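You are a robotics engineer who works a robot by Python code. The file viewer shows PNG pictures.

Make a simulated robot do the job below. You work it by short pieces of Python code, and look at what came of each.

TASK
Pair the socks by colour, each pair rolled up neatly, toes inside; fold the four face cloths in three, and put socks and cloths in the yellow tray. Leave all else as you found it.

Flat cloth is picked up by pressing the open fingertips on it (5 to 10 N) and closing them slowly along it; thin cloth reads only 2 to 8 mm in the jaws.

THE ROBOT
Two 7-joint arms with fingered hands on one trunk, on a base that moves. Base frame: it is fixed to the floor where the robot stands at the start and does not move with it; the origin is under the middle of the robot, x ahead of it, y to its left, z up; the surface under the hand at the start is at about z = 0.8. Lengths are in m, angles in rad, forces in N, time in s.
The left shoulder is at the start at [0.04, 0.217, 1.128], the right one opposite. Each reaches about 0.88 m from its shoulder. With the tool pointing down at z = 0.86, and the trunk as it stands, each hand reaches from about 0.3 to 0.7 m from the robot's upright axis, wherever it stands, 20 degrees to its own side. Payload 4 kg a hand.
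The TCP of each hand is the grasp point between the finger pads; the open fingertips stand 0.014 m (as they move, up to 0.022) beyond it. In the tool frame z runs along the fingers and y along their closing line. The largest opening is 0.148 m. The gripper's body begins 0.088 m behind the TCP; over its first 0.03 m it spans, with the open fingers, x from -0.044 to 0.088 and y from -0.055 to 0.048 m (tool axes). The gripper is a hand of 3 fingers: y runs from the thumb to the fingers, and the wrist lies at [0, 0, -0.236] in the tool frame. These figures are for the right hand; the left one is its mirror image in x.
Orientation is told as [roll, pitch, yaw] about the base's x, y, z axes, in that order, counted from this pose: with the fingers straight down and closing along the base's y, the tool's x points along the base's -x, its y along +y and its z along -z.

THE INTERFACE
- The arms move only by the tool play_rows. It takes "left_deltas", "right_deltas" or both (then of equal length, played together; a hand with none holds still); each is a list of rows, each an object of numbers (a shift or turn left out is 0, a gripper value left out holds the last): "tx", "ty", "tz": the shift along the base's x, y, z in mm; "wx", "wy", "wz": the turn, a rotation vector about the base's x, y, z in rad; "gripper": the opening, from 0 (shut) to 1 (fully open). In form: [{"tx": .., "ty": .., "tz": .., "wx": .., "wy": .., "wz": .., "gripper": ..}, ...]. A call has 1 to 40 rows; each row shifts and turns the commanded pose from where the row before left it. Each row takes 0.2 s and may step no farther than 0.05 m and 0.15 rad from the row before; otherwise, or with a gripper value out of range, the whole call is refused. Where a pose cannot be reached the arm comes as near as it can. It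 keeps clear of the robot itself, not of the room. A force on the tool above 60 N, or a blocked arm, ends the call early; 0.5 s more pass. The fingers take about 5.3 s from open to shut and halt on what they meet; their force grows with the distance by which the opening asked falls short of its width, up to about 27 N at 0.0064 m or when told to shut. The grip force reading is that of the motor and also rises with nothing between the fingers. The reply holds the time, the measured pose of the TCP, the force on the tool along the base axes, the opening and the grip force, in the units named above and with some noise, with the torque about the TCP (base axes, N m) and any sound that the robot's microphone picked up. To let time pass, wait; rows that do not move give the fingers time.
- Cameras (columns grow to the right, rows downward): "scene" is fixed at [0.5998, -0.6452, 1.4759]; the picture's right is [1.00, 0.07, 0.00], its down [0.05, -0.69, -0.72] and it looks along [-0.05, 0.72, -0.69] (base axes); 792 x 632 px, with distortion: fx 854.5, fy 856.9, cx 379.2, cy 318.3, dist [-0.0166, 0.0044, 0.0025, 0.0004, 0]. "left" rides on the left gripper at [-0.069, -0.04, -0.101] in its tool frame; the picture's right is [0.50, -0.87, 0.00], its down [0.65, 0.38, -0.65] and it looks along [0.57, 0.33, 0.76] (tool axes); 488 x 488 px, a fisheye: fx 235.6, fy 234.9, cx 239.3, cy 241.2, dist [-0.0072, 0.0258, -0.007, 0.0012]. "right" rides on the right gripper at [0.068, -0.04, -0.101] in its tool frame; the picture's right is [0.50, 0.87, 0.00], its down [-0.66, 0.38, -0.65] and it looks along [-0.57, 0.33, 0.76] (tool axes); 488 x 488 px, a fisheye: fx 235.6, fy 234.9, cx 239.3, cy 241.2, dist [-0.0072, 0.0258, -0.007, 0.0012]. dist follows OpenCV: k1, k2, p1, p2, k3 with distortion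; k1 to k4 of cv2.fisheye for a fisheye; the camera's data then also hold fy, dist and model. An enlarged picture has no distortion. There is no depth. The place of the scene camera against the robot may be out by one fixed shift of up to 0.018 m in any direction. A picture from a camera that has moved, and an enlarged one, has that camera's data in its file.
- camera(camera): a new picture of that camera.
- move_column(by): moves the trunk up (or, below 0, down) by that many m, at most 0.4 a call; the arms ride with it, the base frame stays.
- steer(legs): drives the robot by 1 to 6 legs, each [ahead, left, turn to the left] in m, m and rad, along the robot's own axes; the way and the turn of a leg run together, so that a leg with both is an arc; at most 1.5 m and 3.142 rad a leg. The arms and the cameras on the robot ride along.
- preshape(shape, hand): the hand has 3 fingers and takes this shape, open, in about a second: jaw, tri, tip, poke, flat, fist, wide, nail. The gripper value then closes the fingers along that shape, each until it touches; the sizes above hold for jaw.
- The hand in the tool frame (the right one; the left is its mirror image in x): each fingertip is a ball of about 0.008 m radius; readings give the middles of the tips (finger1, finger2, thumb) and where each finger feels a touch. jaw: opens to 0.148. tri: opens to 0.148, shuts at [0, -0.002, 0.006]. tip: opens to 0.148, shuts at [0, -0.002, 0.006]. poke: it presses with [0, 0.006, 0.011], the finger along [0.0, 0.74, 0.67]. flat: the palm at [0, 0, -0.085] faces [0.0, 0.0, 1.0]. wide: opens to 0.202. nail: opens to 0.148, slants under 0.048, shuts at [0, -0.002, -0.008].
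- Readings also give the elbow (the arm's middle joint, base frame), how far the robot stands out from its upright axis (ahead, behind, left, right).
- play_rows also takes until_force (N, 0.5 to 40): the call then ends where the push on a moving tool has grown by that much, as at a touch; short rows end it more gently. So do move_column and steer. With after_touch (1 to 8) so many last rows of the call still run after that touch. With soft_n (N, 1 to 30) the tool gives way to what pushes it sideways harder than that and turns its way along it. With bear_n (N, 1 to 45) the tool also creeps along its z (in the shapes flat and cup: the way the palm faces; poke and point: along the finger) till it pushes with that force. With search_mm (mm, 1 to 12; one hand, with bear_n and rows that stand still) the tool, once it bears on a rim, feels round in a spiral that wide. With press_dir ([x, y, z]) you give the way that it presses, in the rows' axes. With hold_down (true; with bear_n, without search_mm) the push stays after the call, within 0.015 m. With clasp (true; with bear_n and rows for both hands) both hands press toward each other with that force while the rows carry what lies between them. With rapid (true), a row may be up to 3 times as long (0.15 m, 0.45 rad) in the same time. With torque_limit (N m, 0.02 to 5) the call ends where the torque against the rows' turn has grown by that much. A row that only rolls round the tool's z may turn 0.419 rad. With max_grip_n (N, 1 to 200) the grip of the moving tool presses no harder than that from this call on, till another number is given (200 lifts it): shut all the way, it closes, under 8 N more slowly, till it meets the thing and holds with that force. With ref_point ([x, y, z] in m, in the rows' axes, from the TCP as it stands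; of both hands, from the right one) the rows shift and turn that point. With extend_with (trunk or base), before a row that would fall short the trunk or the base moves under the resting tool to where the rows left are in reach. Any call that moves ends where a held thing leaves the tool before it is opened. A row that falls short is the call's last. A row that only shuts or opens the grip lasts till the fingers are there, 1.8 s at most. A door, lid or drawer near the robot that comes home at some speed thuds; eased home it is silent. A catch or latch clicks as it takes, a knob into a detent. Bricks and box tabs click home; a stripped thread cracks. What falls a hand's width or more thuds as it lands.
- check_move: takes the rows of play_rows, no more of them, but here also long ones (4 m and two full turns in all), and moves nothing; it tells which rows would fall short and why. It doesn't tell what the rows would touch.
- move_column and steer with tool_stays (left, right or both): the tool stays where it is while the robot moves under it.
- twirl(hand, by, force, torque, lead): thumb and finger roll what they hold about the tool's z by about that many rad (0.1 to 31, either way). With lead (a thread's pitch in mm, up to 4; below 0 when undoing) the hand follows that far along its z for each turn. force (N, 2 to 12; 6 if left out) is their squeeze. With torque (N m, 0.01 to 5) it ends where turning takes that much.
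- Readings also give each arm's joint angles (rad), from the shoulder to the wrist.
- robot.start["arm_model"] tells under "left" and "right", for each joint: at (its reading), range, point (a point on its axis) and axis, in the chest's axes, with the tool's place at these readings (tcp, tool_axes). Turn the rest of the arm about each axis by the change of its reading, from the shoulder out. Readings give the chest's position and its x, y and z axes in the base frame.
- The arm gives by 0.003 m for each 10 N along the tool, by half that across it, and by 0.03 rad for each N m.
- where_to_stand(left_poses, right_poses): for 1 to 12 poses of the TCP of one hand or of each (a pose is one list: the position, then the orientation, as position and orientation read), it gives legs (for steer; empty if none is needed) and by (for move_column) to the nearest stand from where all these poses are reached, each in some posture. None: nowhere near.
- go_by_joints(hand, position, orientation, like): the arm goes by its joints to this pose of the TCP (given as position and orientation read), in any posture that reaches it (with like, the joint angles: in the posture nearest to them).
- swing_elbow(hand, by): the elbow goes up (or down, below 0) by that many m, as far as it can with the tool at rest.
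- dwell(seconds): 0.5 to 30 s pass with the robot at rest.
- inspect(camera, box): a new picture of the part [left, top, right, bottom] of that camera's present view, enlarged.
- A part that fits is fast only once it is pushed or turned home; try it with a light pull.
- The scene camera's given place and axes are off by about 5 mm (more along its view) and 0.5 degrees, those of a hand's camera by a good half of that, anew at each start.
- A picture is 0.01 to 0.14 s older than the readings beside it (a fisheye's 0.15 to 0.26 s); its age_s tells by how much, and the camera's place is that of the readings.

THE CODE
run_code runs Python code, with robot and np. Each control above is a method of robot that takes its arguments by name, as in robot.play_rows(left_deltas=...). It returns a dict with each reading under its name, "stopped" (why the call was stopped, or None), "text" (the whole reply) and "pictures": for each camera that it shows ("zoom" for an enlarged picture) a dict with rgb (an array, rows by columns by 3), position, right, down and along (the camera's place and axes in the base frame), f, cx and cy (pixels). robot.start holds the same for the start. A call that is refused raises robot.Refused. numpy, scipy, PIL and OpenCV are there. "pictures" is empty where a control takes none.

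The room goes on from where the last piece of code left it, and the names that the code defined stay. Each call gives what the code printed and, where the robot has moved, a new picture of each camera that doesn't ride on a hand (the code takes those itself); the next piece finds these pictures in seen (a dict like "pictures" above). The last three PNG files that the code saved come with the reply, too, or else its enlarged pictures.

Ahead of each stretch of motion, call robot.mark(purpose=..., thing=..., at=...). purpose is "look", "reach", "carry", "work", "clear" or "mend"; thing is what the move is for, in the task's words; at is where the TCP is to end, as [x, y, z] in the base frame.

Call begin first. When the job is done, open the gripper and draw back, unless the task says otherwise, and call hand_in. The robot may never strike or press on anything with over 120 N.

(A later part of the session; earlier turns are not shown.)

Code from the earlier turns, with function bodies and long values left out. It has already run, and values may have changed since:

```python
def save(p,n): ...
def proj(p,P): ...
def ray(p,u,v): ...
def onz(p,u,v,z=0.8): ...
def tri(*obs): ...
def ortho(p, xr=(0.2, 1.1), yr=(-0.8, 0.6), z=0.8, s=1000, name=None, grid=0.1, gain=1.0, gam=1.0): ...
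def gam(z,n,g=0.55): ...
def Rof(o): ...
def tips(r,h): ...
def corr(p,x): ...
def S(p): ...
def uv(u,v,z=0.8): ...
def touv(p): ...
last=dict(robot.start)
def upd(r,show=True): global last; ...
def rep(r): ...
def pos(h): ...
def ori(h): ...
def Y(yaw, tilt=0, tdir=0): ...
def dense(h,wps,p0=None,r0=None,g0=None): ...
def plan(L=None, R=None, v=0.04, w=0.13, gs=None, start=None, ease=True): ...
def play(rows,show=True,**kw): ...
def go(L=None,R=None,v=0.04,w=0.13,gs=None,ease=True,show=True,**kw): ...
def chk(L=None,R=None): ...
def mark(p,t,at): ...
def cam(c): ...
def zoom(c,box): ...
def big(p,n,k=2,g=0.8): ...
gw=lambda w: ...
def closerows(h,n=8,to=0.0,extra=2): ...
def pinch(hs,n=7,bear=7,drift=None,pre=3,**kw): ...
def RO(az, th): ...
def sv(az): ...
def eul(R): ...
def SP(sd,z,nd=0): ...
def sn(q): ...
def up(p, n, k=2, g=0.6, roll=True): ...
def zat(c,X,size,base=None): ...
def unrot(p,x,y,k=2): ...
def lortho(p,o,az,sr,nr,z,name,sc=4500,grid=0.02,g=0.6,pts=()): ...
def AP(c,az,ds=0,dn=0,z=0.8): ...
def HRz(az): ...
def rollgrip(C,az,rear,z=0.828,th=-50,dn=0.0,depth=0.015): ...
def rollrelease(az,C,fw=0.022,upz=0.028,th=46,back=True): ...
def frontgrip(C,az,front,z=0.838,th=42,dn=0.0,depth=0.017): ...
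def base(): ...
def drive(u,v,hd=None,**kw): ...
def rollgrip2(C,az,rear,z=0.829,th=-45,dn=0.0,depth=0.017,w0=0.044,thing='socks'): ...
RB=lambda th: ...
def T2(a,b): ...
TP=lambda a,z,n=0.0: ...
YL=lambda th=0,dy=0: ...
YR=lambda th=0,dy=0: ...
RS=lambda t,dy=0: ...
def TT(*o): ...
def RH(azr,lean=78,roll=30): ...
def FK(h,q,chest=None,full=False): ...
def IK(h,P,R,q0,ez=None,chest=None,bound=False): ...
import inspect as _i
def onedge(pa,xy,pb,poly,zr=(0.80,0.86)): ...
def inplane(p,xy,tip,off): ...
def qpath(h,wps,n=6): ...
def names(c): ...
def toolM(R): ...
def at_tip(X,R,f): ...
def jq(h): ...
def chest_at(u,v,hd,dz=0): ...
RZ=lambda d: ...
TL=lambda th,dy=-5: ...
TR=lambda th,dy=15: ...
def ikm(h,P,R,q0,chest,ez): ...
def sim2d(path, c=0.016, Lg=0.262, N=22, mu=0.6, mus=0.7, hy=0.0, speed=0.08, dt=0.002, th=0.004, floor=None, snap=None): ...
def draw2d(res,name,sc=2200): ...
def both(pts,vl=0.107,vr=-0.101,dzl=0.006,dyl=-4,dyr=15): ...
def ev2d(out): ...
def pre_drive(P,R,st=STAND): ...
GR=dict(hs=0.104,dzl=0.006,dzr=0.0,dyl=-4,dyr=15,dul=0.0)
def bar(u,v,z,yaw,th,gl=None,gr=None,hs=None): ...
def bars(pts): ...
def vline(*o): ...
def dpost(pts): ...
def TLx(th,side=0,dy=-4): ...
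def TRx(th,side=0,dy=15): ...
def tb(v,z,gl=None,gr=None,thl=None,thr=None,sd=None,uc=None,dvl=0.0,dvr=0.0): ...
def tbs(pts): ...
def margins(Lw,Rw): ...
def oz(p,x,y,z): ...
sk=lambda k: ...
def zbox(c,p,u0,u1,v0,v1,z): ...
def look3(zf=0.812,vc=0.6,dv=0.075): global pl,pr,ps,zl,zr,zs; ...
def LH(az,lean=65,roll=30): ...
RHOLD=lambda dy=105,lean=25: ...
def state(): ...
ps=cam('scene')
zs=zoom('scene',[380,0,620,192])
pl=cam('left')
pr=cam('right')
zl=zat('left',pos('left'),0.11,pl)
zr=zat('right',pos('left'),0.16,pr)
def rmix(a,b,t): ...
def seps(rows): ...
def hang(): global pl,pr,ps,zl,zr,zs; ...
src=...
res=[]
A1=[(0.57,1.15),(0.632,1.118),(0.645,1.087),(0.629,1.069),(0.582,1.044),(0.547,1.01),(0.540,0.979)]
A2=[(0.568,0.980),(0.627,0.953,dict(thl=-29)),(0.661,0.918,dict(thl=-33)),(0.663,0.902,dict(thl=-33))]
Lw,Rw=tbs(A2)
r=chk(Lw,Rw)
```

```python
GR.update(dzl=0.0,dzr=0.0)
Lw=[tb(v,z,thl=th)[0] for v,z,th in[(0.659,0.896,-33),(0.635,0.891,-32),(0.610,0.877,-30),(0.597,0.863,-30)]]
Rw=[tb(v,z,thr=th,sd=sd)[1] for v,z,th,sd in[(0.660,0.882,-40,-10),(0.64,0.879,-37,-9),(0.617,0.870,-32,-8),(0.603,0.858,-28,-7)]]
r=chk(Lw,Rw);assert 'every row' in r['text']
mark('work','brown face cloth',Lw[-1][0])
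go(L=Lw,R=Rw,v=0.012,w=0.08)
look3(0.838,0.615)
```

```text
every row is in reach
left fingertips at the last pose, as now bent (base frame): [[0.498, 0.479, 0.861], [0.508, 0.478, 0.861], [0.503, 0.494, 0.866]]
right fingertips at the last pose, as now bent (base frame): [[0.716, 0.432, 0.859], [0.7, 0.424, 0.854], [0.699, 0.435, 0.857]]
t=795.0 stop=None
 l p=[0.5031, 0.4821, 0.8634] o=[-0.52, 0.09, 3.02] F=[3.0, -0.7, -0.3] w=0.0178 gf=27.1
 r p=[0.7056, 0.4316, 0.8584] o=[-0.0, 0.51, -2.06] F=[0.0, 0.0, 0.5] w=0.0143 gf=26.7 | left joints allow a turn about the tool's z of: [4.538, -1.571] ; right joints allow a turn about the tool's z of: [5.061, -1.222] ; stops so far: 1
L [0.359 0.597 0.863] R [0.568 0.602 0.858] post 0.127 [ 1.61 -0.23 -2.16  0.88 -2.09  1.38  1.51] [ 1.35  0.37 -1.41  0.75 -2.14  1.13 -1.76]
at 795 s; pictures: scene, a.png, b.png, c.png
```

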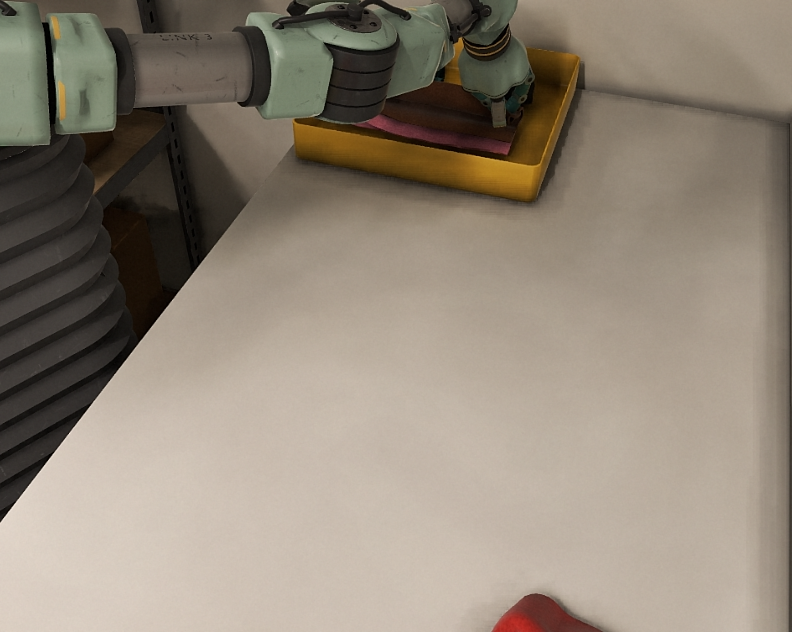

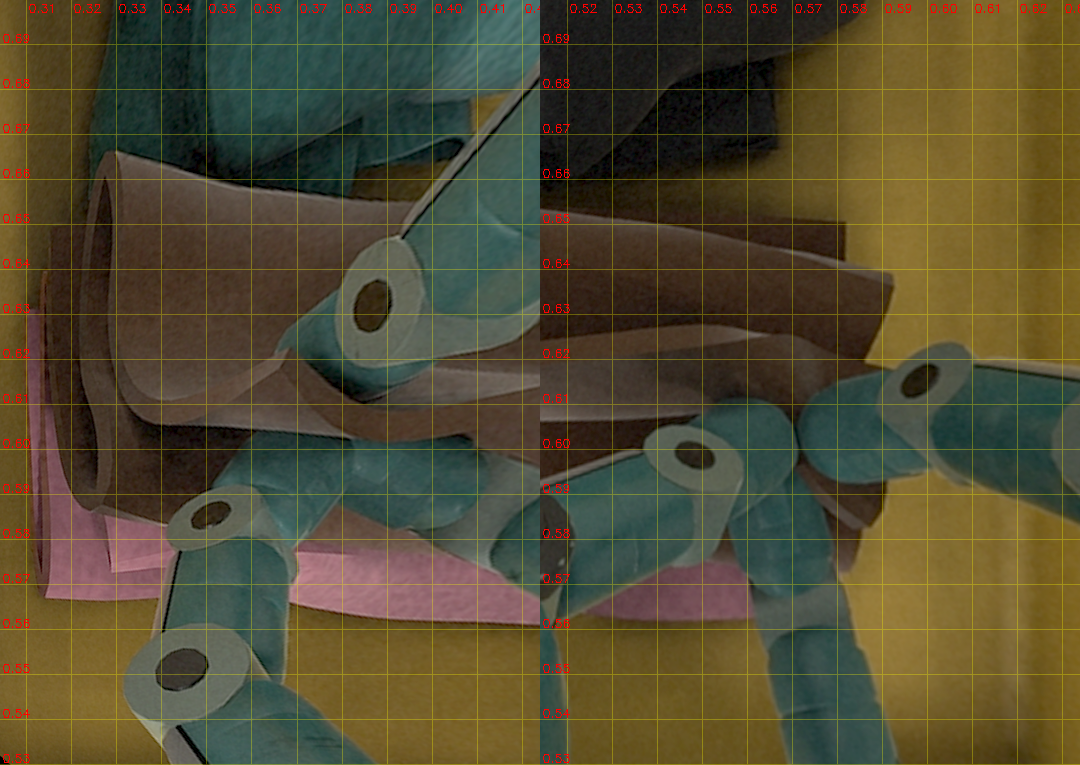

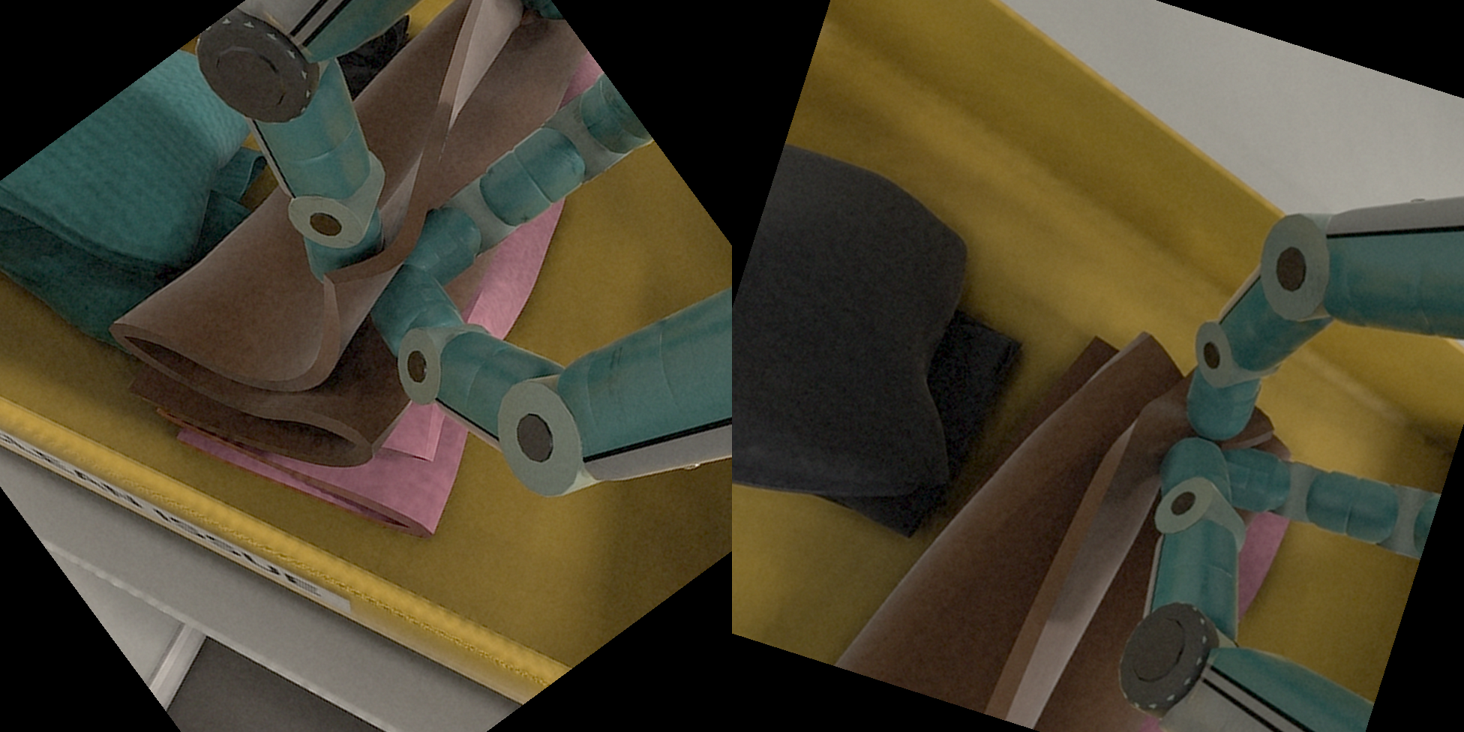

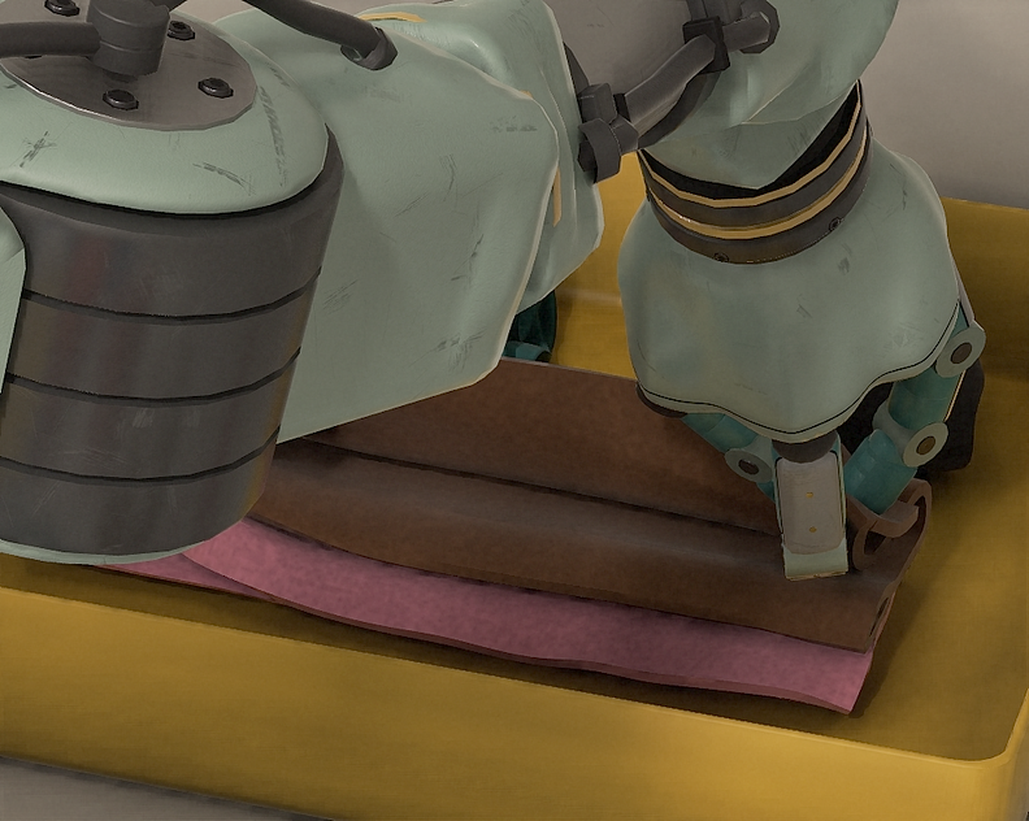

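```python
Lw=[tb(v,z,thl=th)[0] for v,z,th in[(0.615,0.881,-30),(0.645,0.893,-32),(0.656,0.894,-33),(0.648,0.893,-34),(0.632,0.889,-36),(0.608,0.876,-40),(0.593,0.864,-42)]]
Rw=[tb(v,z,thr=th,sd=sd)[1] for v,z,th,sd in[(0.622,0.875,-33,-8),(0.66,0.885,-41,-10),(0.678,0.879,-44,-10),(0.663,0.877,-43,-10),(0.638,0.877,-42,-9),(0.614,0.870,-42,-8),(0.598,0.862,-42,-7)]]
margins(Lw,Rw);r=chk(Lw,Rw);assert 'every row' in r['text']
rows=plan(Lw,Rw,0.011,0.08);print(seps(rows).max())
mark('mend','brown face cloth',Lw[-1][0])
play(rows)
look3(0.838,0.615)
```

```text
l j2:0.21 d0.12 | j2:0.18 d0.13 | j2:0.17 d0.13 | j2:0.19 d0.13 | j2:0.20 d0.12 | j2:0.19 d0.12 | j2:0.17 d0.13
   r j3:0.39 | j3:0.39 | j4:0.25 E3 | j3:0.39 | j3:0.39 | j3:0.39 | j3:0.39
every row is in reach
left fingertips at the last pose, as now bent (base frame): [[0.498, 0.475, 0.86], [0.508, 0.475, 0.861], [0.503, 0.489, 0.869]]
right fingertips at the last pose, as now bent (base frame): [[0.715, 0.429, 0.864], [0.7, 0.422, 0.856], [0.698, 0.431, 0.862]]
0.20970376249114872
t=798.9 stop=None
 l p=[0.5022, 0.4778, 0.8637] o=[-0.72, 0.12, 3.01] F=[1.4, -0.3, -0.4] w=0.0174 gf=27.3
 r p=[0.7045, 0.4272, 0.8623] o=[-0.07, 0.74, -2.09] F=[1.8, -0.7, -0.8] w=0.0141 gf=27.2 | left joints allow a turn about the tool's z of: [4.712, -1.396] ; right joints allow a turn about the tool's z of: [5.061, -1.571] ; stops so far: 1
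L [0.359 0.593 0.864] R [0.568 0.597 0.862] post 0.134 [ 1.61 -0.26 -2.23  1.   -2.34  1.46  1.74] [ 1.24  0.54 -1.35  1.06 -2.21  0.86 -1.51]
at 799 s; pictures: scene, a.png, b.png, c.png
```

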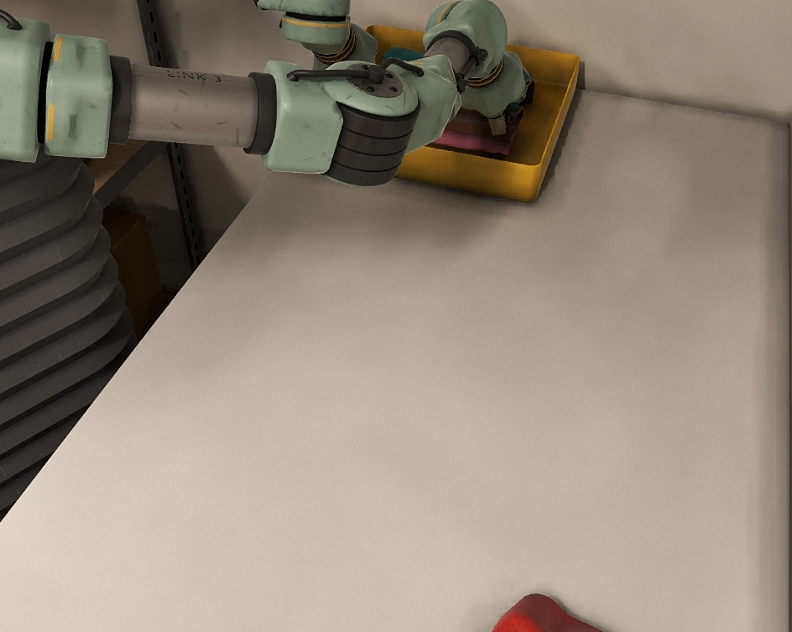

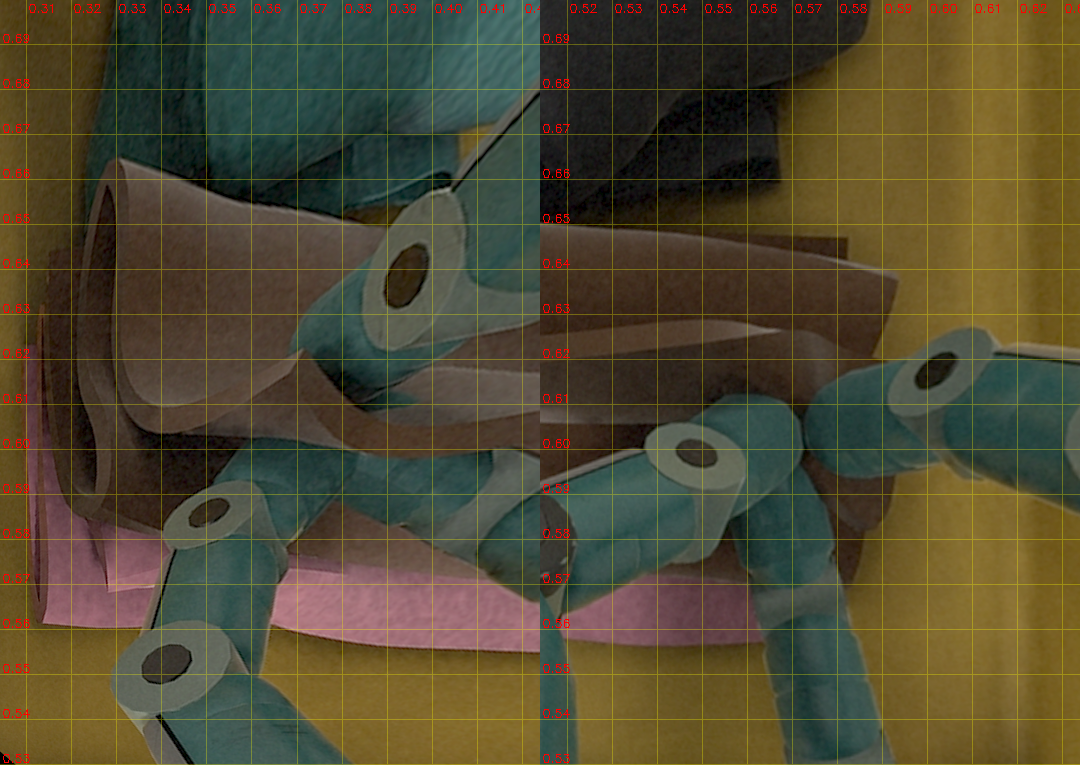

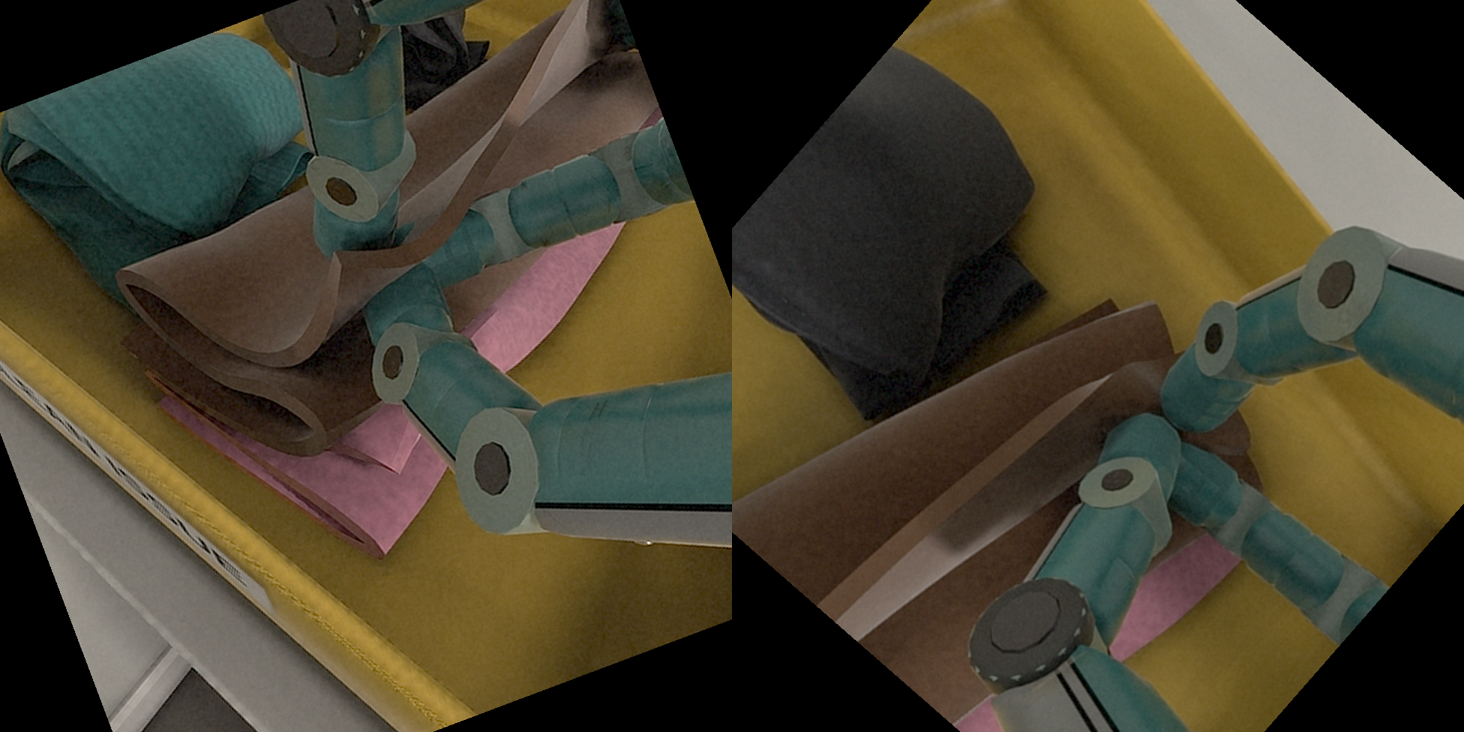

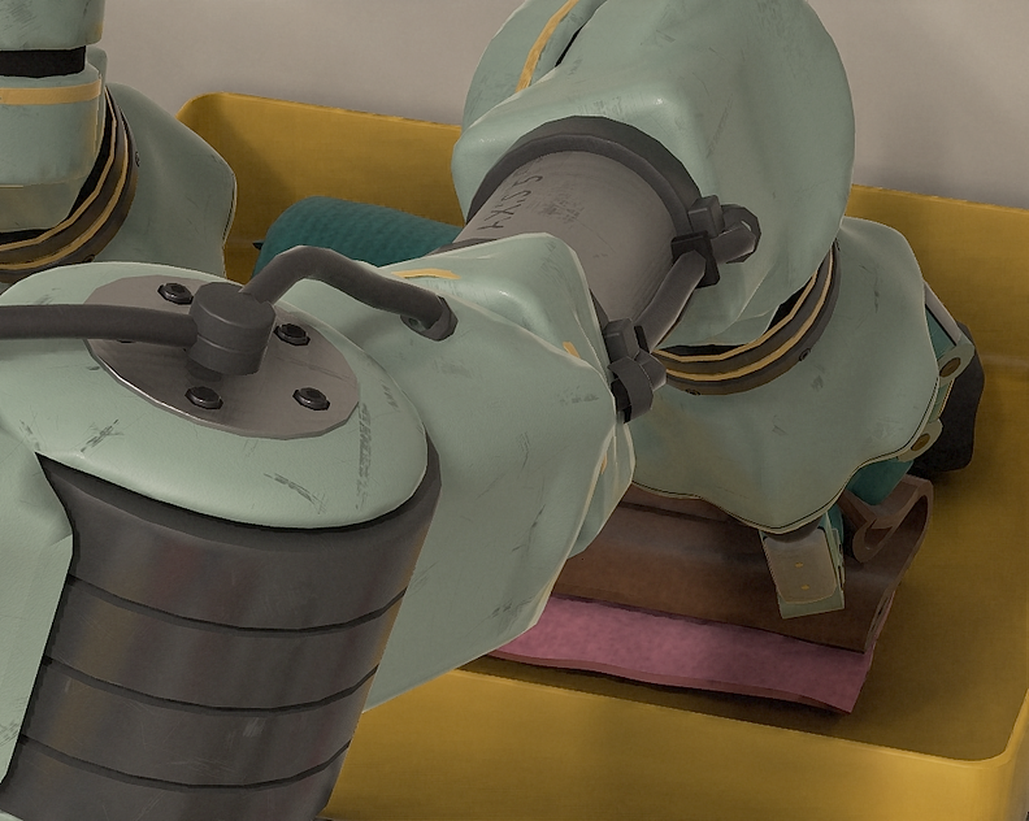

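```python
k_=976/732
print('nose2 R',end=' ');TT((zs,928/1.3,481/1.3),(zr,(1157-732)*k_,305*k_))
print('edge1 R',oz(zr,(1111-732)*k_,299*k_,0.824),' nose1 R',oz(zs,866,650,0.826),' pink R',oz(zs,850,712,0.814))
print('L nose2',oz(zl,120*k_,272*k_,0.848),'L edge1',oz(zl,123*k_,342*k_,0.825),'L nose1',oz(zl,325*k_,440*k_,0.84))
z3=zat('scene',uv(0.585,0.61,0.84),0.08,ps);big(z3,'a.png',1.3,0.45)
z4=zat('left',uv(0.5,0.61,0.85),0.14,pl);up(z4,'b.png',g=0.45)
```

```text
nose2 R [0.5893 0.6338 0.847 ] [0.0005 0.0005] d 0.234
edge1 R [0.587 0.653 0.824]  nose1 R [0.586 0.568 0.826]  pink R [0.586 0.552 0.814]
L nose2 [0.326 0.654 0.848] L edge1 [0.319 0.655 0.825] L nose1 [0.324 0.586 0.84 ]
at 799 s; pictures: a.png, b.png
```

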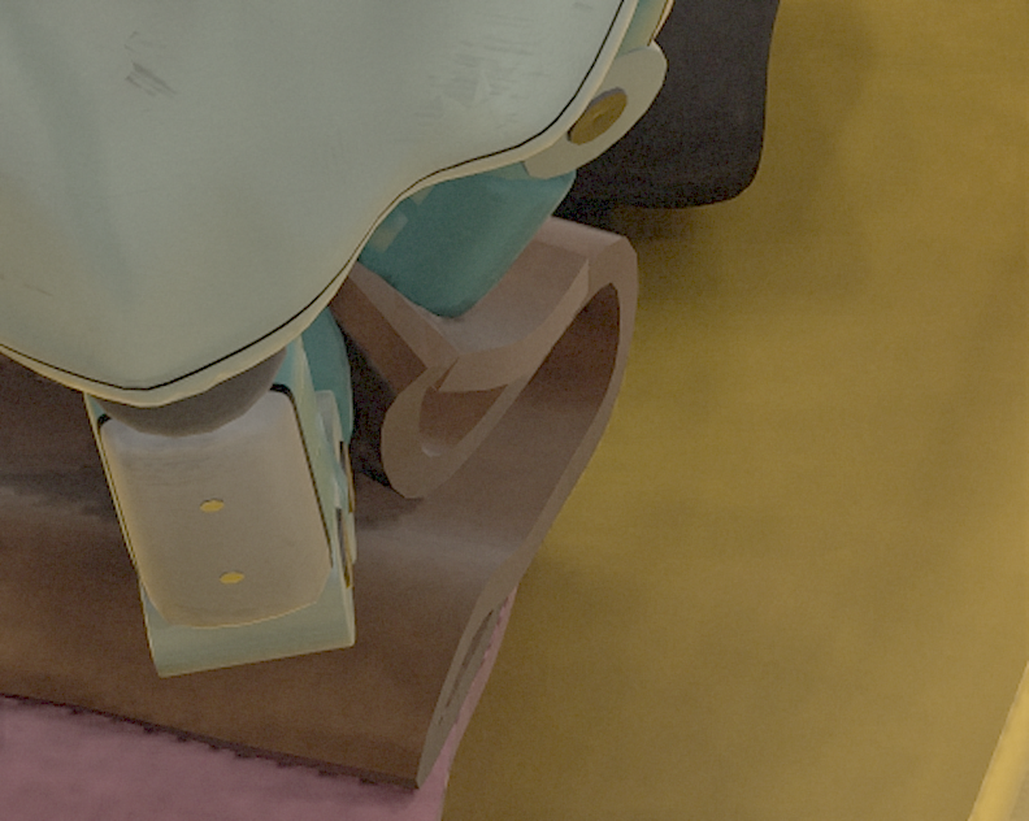

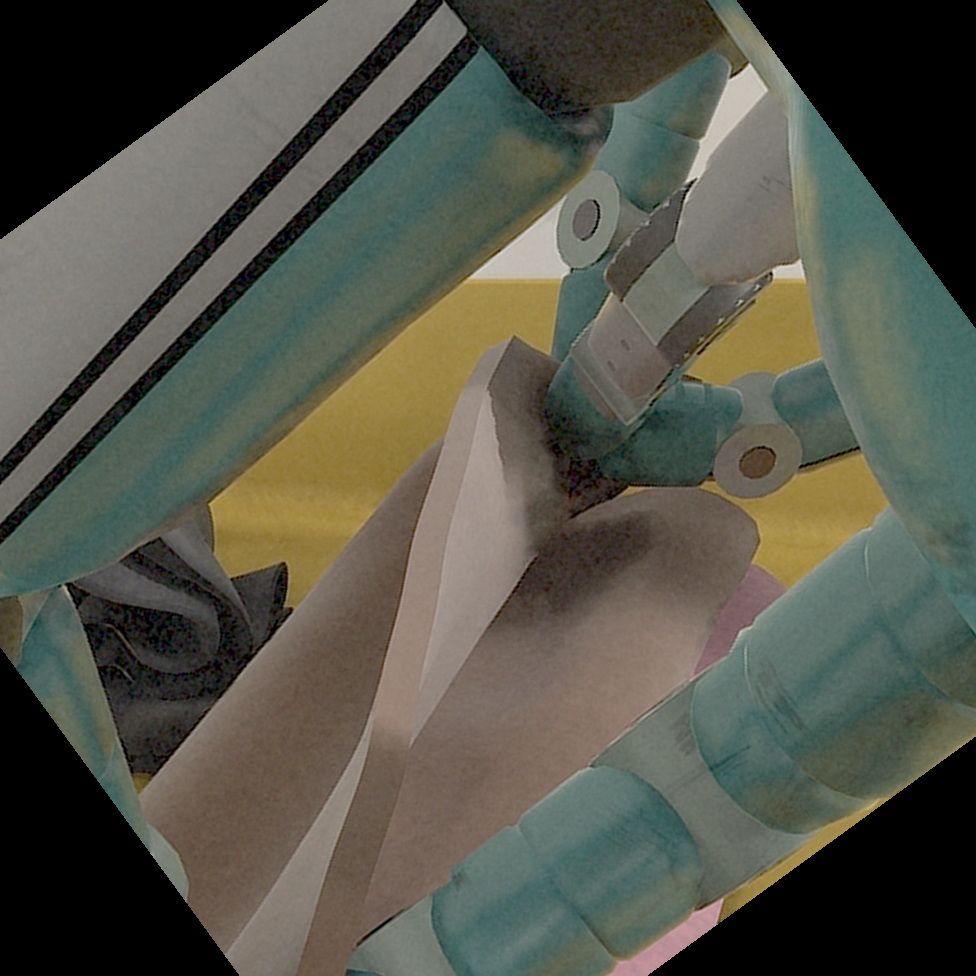

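```python
g1=gw(0.028)
Lw=[tb(0.586,0.863,thl=-40)[0],tb(0.579,0.864,gl=g1,thl=-37)[0],tb(0.560,0.872,gl=g1,thl=-31)[0],tb(0.54,0.935,gl=gw(0.036),thl=-22)[0]]
Rw=[tb(0.581,0.859,thr=-38,sd=-7)[1],tb(0.573,0.860,gr=g1,thr=-34,sd=-6)[1],tb(0.552,0.868,gr=g1,thr=-27,sd=-5)[1],tb(0.535,0.935,gr=gw(0.03),thr=-22,sd=-6)[1]]
r=chk(Lw,Rw);assert 'every row' in r['text']
mark('clear','brown face cloth',Lw[-1][0])
go(L=Lw,R=Rw,v=[0.008,0.008,0.011,0.025],w=0.08,gs=0.035)
look3(0.838,0.61)
```

```text
every row is in reach
left fingertips at the last pose, as now bent (base frame): [[0.484, 0.423, 0.933], [0.494, 0.423, 0.933], [0.49, 0.438, 0.936]]
right fingertips at the last pose, as now bent (base frame): [[0.699, 0.369, 0.935], [0.683, 0.361, 0.931], [0.682, 0.371, 0.934]]
t=802.3 stop=None
 l p=[0.4888, 0.4266, 0.9342] o=[-0.38, 0.07, 3.04] F=[-0.3, 0.2, 0.2] w=0.0353 gf=0.1
 r p=[0.6896, 0.3664, 0.9353] o=[0.0, 0.39, -2.08] F=[2.3, -0.9, -0.1] w=0.0284 gf=0.0 | left joints allow a turn about the tool's z of: [4.363, -1.92] ; right joints allow a turn about the tool's z of: [5.061, -1.396] ; stops so far: 1
L [0.36  0.54  0.934] R [0.569 0.534 0.935] post 0.118 [ 1.75 -0.18 -2.    1.06 -2.03  1.56  1.46] [ 1.53  0.57 -1.54  1.12 -2.13  1.4  -1.66]
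at 802 s; pictures: scene, a.png, b.png, c.png
```

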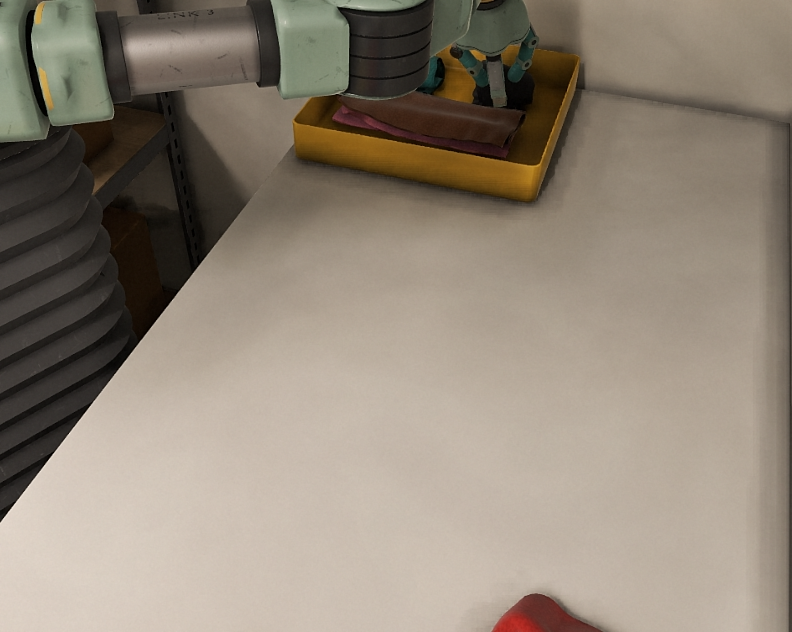

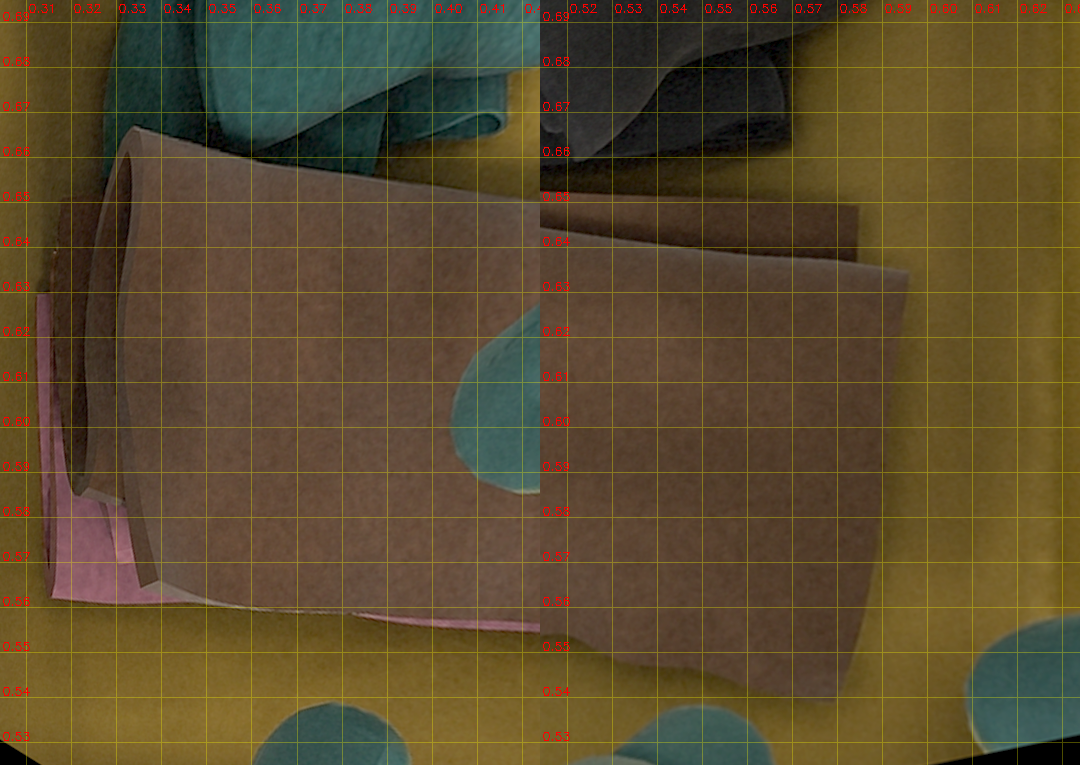

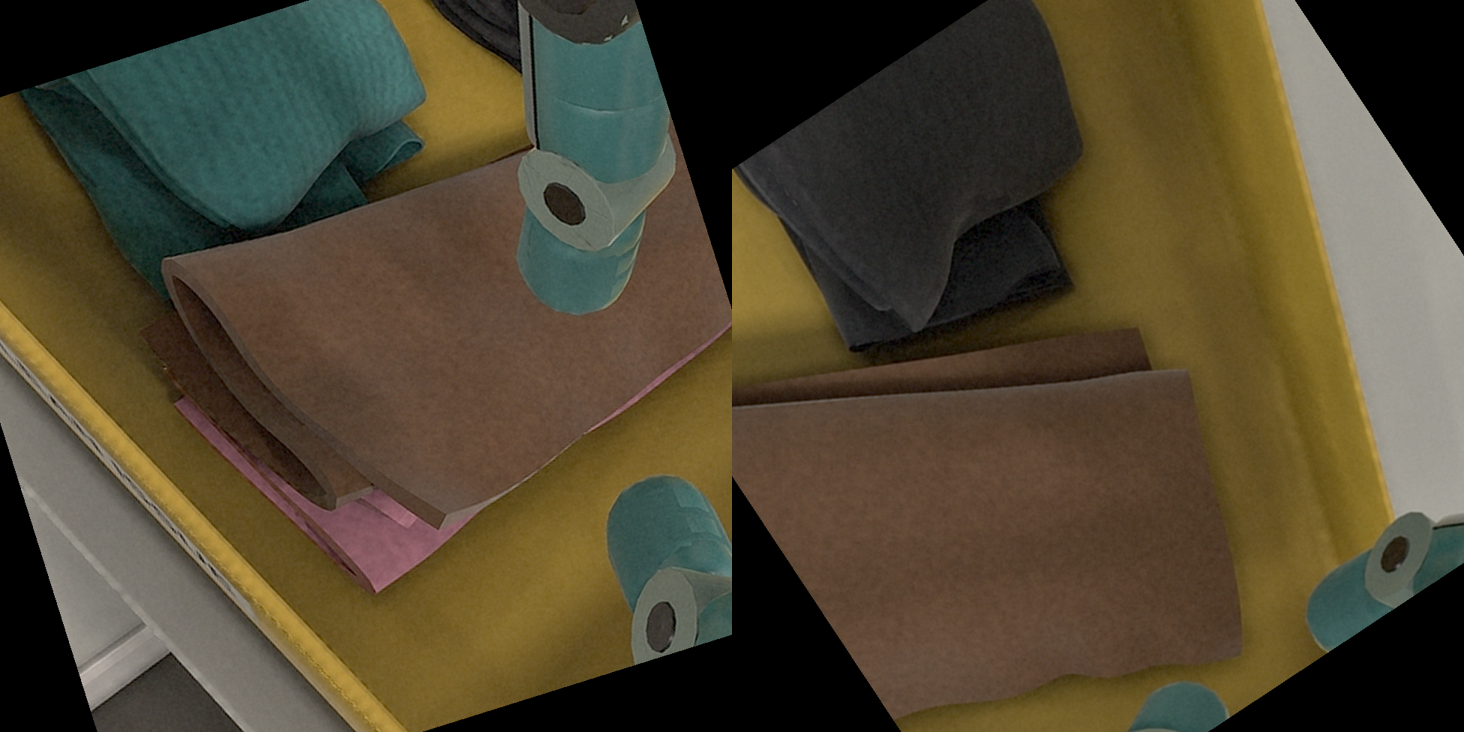

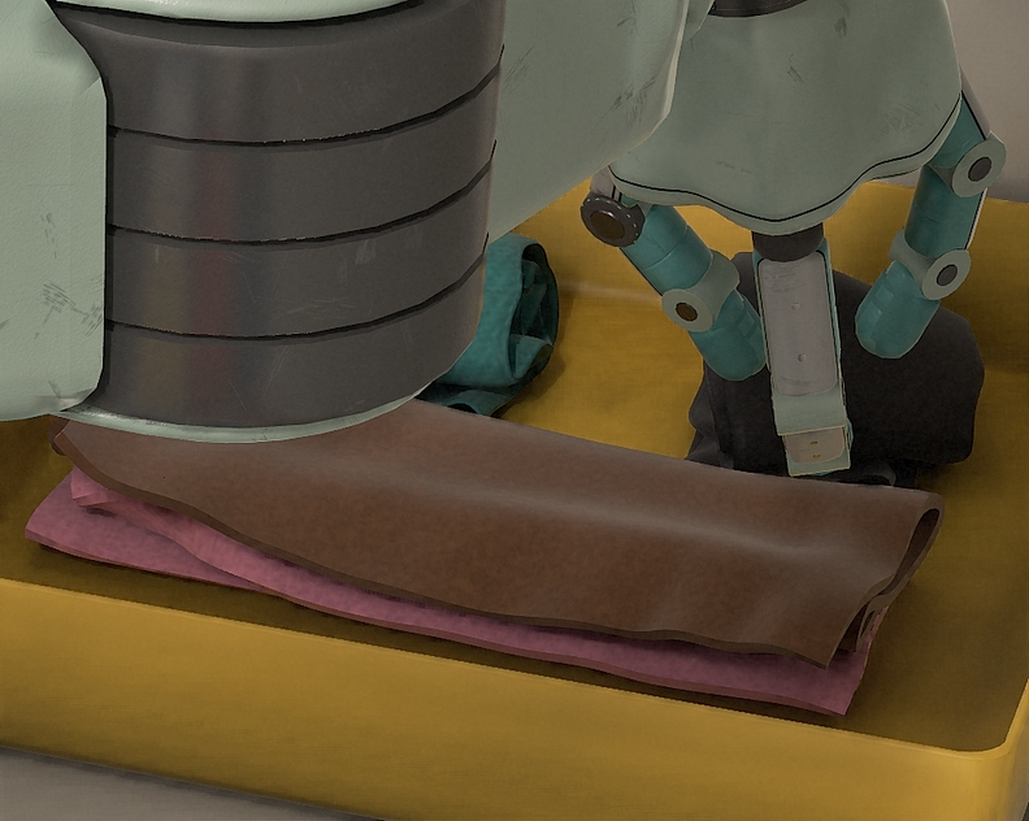

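```python
fr=np.array(last['right_fingertips']);fm=(fr[0]+fr[1])/2;print(fr)
Rs=TRx(-30,-4,30)
P_=lambda v,z:at_tip(uv(0.553,v,z),Rs,fm)
Rw=[(P_(0.585,0.885),rmix(ori('right'),Rs,0.8),None),(P_(0.604,0.858),Rs,None),(P_(0.609,0.8455),Rs,None),(P_(0.62,0.8445),Rs,None),(P_(0.633,0.8435),Rs,None),(P_(0.633,0.86),Rs,None),(P_(0.60,0.915),TRx(-28,-8,25),None)]
margins(None,Rw);r=chk(None,Rw)
print([touv(P_(0.633,0.8435)+toolM(Rs)@f).round(3) for f in fr])
```

```text
[[ 0.02    0.0114  0.0058]
 [-0.0194  0.0122  0.0058]
 [-0.0005 -0.022   0.0057]]
   r j3:0.39 | j3:0.39 | j3:0.39 | j4:0.38 | j4:0.22 E4 | j4:0.24 E3 | j3:0.39
right hand would fall short: row 5, 6 (row 5: the arm is stretched; short by 0.007 m and 0.0 rad; another posture of the arm reaches the last pose; with extend_with the robot looks for a place from which the rows are in reach)
right fingertips at the last pose, as now bent (base frame): [[0.709, 0.427, 0.917], [0.671, 0.44, 0.913], [0.698, 0.462, 0.931]]
[array([0.573, 0.633, 0.845]), array([0.533, 0.633, 0.842]), array([0.551, 0.662, 0.86 ])]
at 802 s; pictures: scene
```

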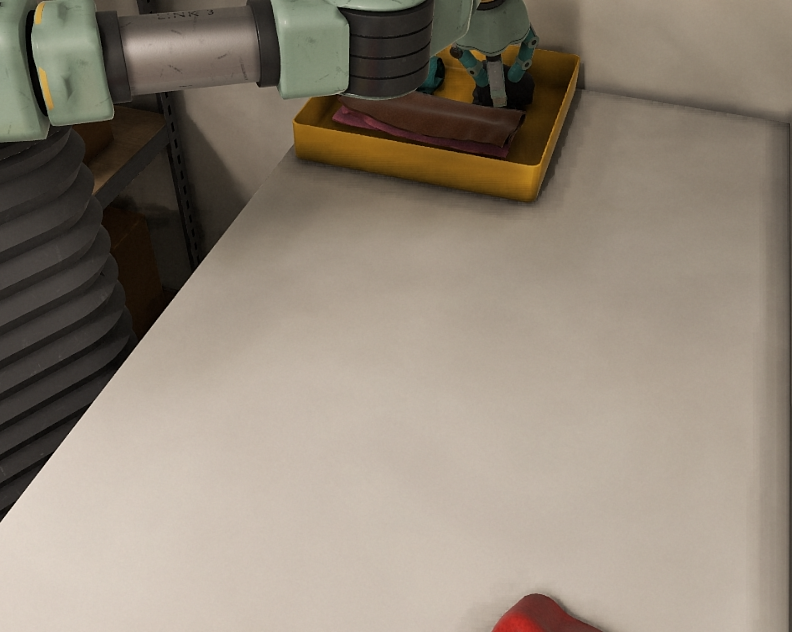

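```python
Rs=TRx(-37,-4,30)
Rw=[(P_(0.58,0.888),rmix(ori('right'),Rs,0.8),None),(P_(0.602,0.859),Rs,None),(P_(0.608,0.8455),Rs,None),(P_(0.62,0.8445),Rs,None),(P_(0.633,0.8435),Rs,None),(P_(0.632,0.862),Rs,None),(P_(0.585,0.915),TRx(-30,-8,25),None)]
margins(None,Rw);r=chk(None,Rw);assert 'every row' in r['text']
mark('work','brown face cloth',Rw[4][0])
go(R=Rw,v=[0.03,0.02,0.009,0.006,0.006,0.012,0.025],w=0.14)
look3(0.838,0.61)
```

```text
r j3:0.39 | j3:0.39 | j3:0.39 | j3:0.39 | j3:0.39 | j3:0.39 | j3:0.39
every row is in reach
right fingertips at the last pose, as now bent (base frame): [[0.704, 0.411, 0.918], [0.667, 0.424, 0.914], [0.694, 0.446, 0.933]]
t=807.2 stop=None
 l p=[0.4886, 0.4269, 0.9342] o=[-0.38, 0.07, 3.04] F=[-0.6, 0.1, -0.1] w=0.0353 gf=0.0
 r p=[0.6874, 0.4251, 0.9262] o=[-0.53, 0.09, 2.8] F=[3.7, -0.3, -0.5] w=0.0284 gf=0.0 | right joints allow a turn about the tool's z of: [3.491, -2.793] ; stops so far: 1
L [0.36  0.54  0.934] R [0.552 0.59  0.926] post 0.118 [ 1.76 -0.18 -2.    1.06 -2.03  1.57  1.46] [ 1.38  0.47 -1.28  1.04 -2.35  1.33 -0.27]
at 807 s; pictures: scene, a.png, b.png, c.png
```

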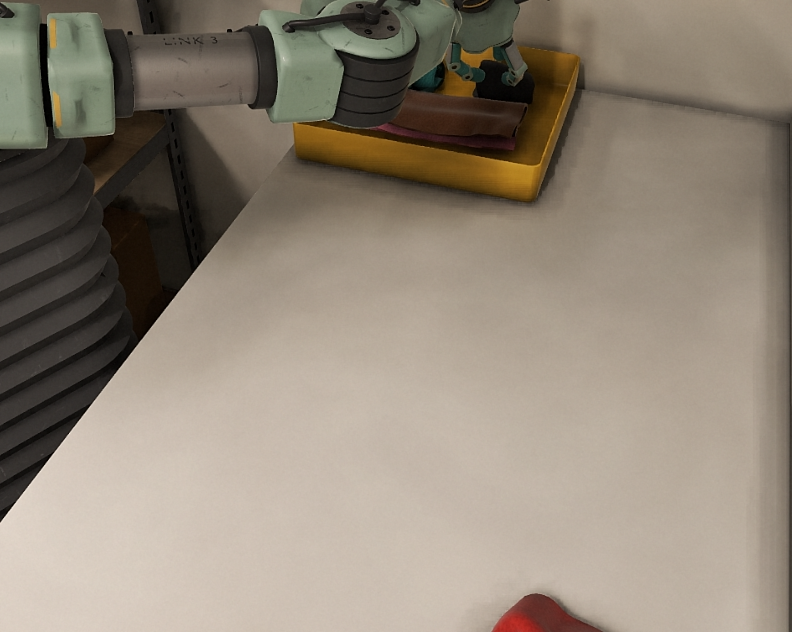

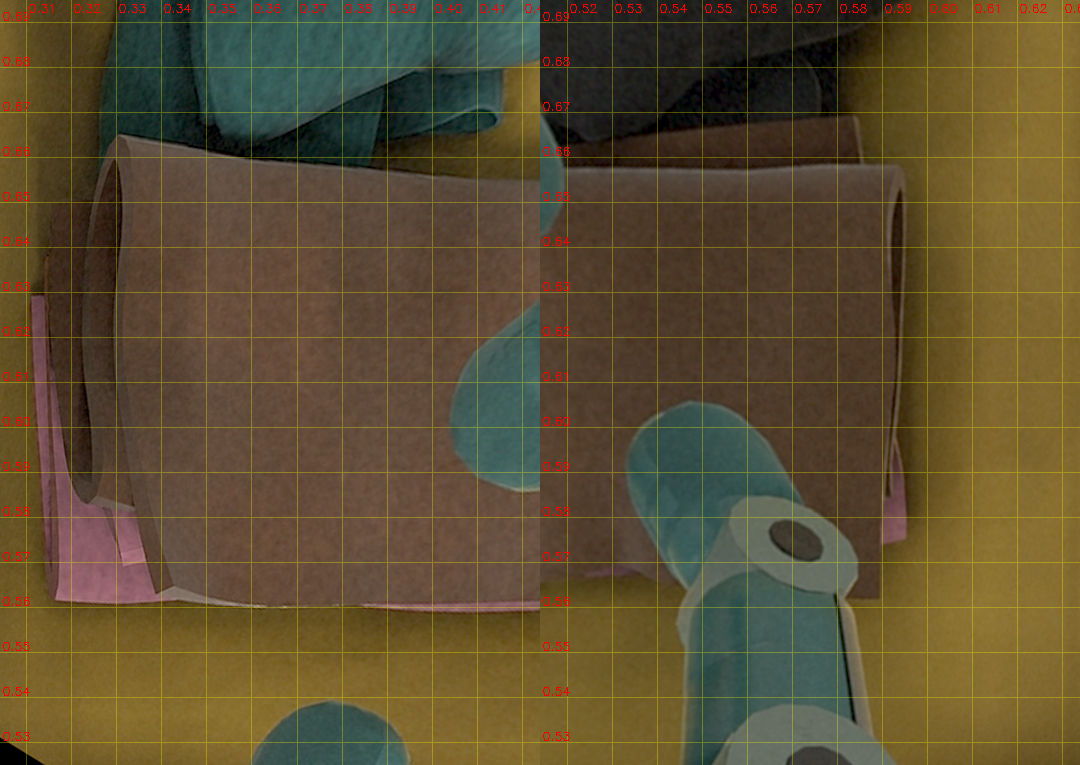

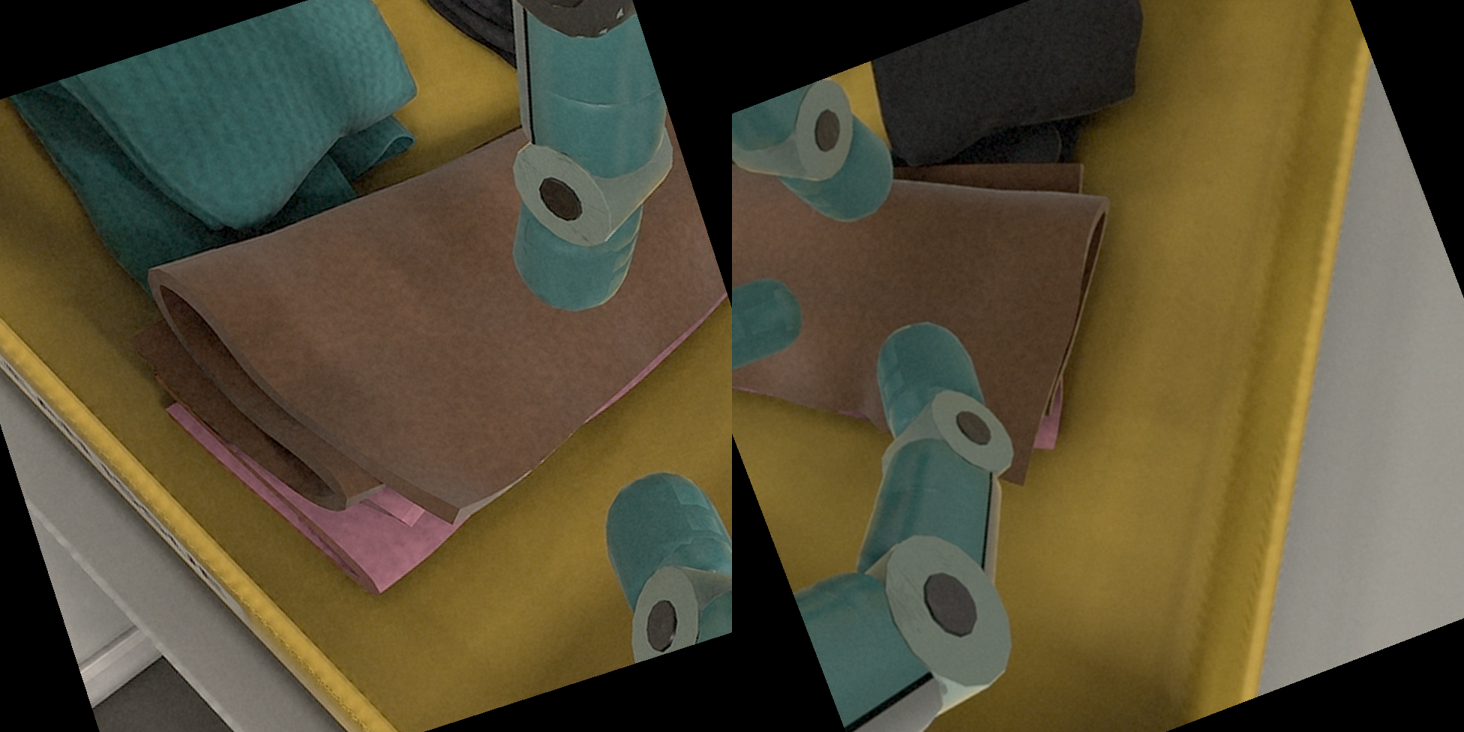

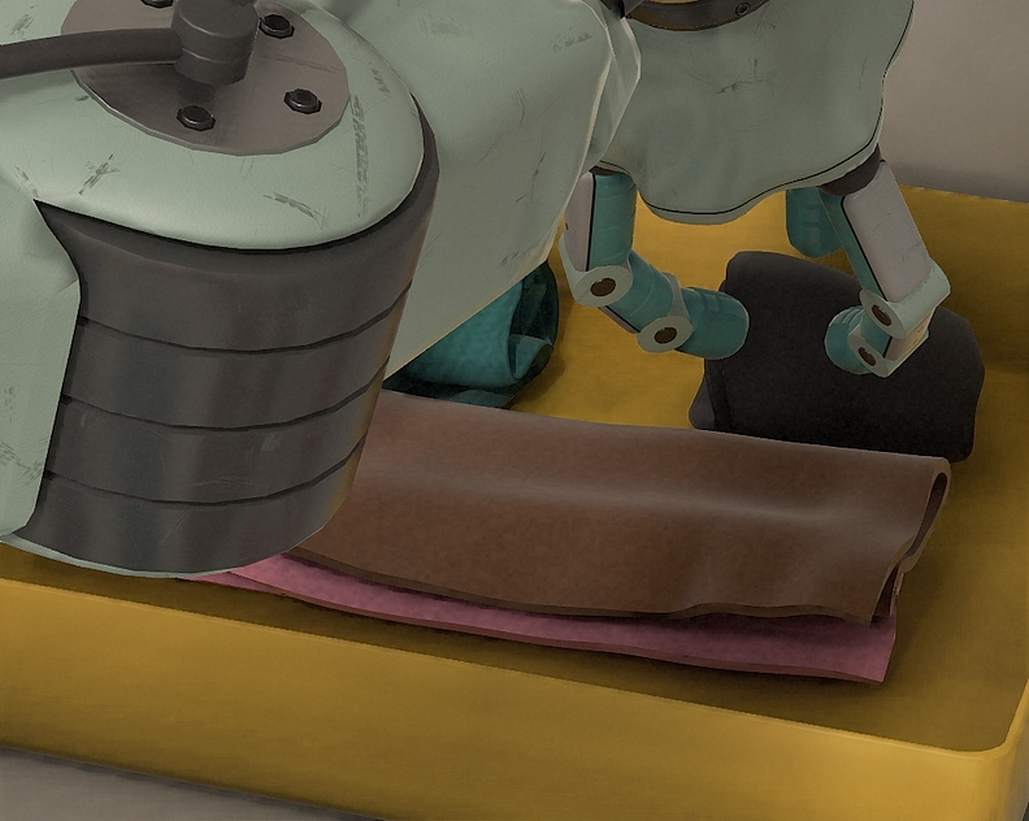

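```python
z5=zat('left',uv(0.57,0.575,0.835),0.1,pl);up(z5,'a.png',g=0.45)
z6=zat('right',uv(0.36,0.575,0.84),0.12,pr);up(z6,'b.png',g=0.45)
z3=zat('scene',uv(0.56,0.59,0.835),0.08,ps);big(z3,'c.png',1.3,0.45)
print('R top corner',end=' ');TT((zs,872/1.3,620/1.3),(zr,(1023-732)*k_,485*k_))
print('R nose2',end=' ');TT((zs,945/1.3,462/1.3),(zr,(1106-732)*k_,199*k_))
print('R pink',end=' ');TT((zs,883/1.3,680/1.3),(zr,(1057-732)*k_,447*k_))
```

```text
R top corner [0.5887 0.5621 0.8372] [0.0004 0.0004] d 0.25
R nose2 [0.5918 0.6571 0.8384] [0.0017 0.0017] d 0.277
R pink [0.5926 0.5771 0.808 ] [0.0015 0.0015] d 0.268
at 807 s; pictures: a.png, b.png, c.png
```

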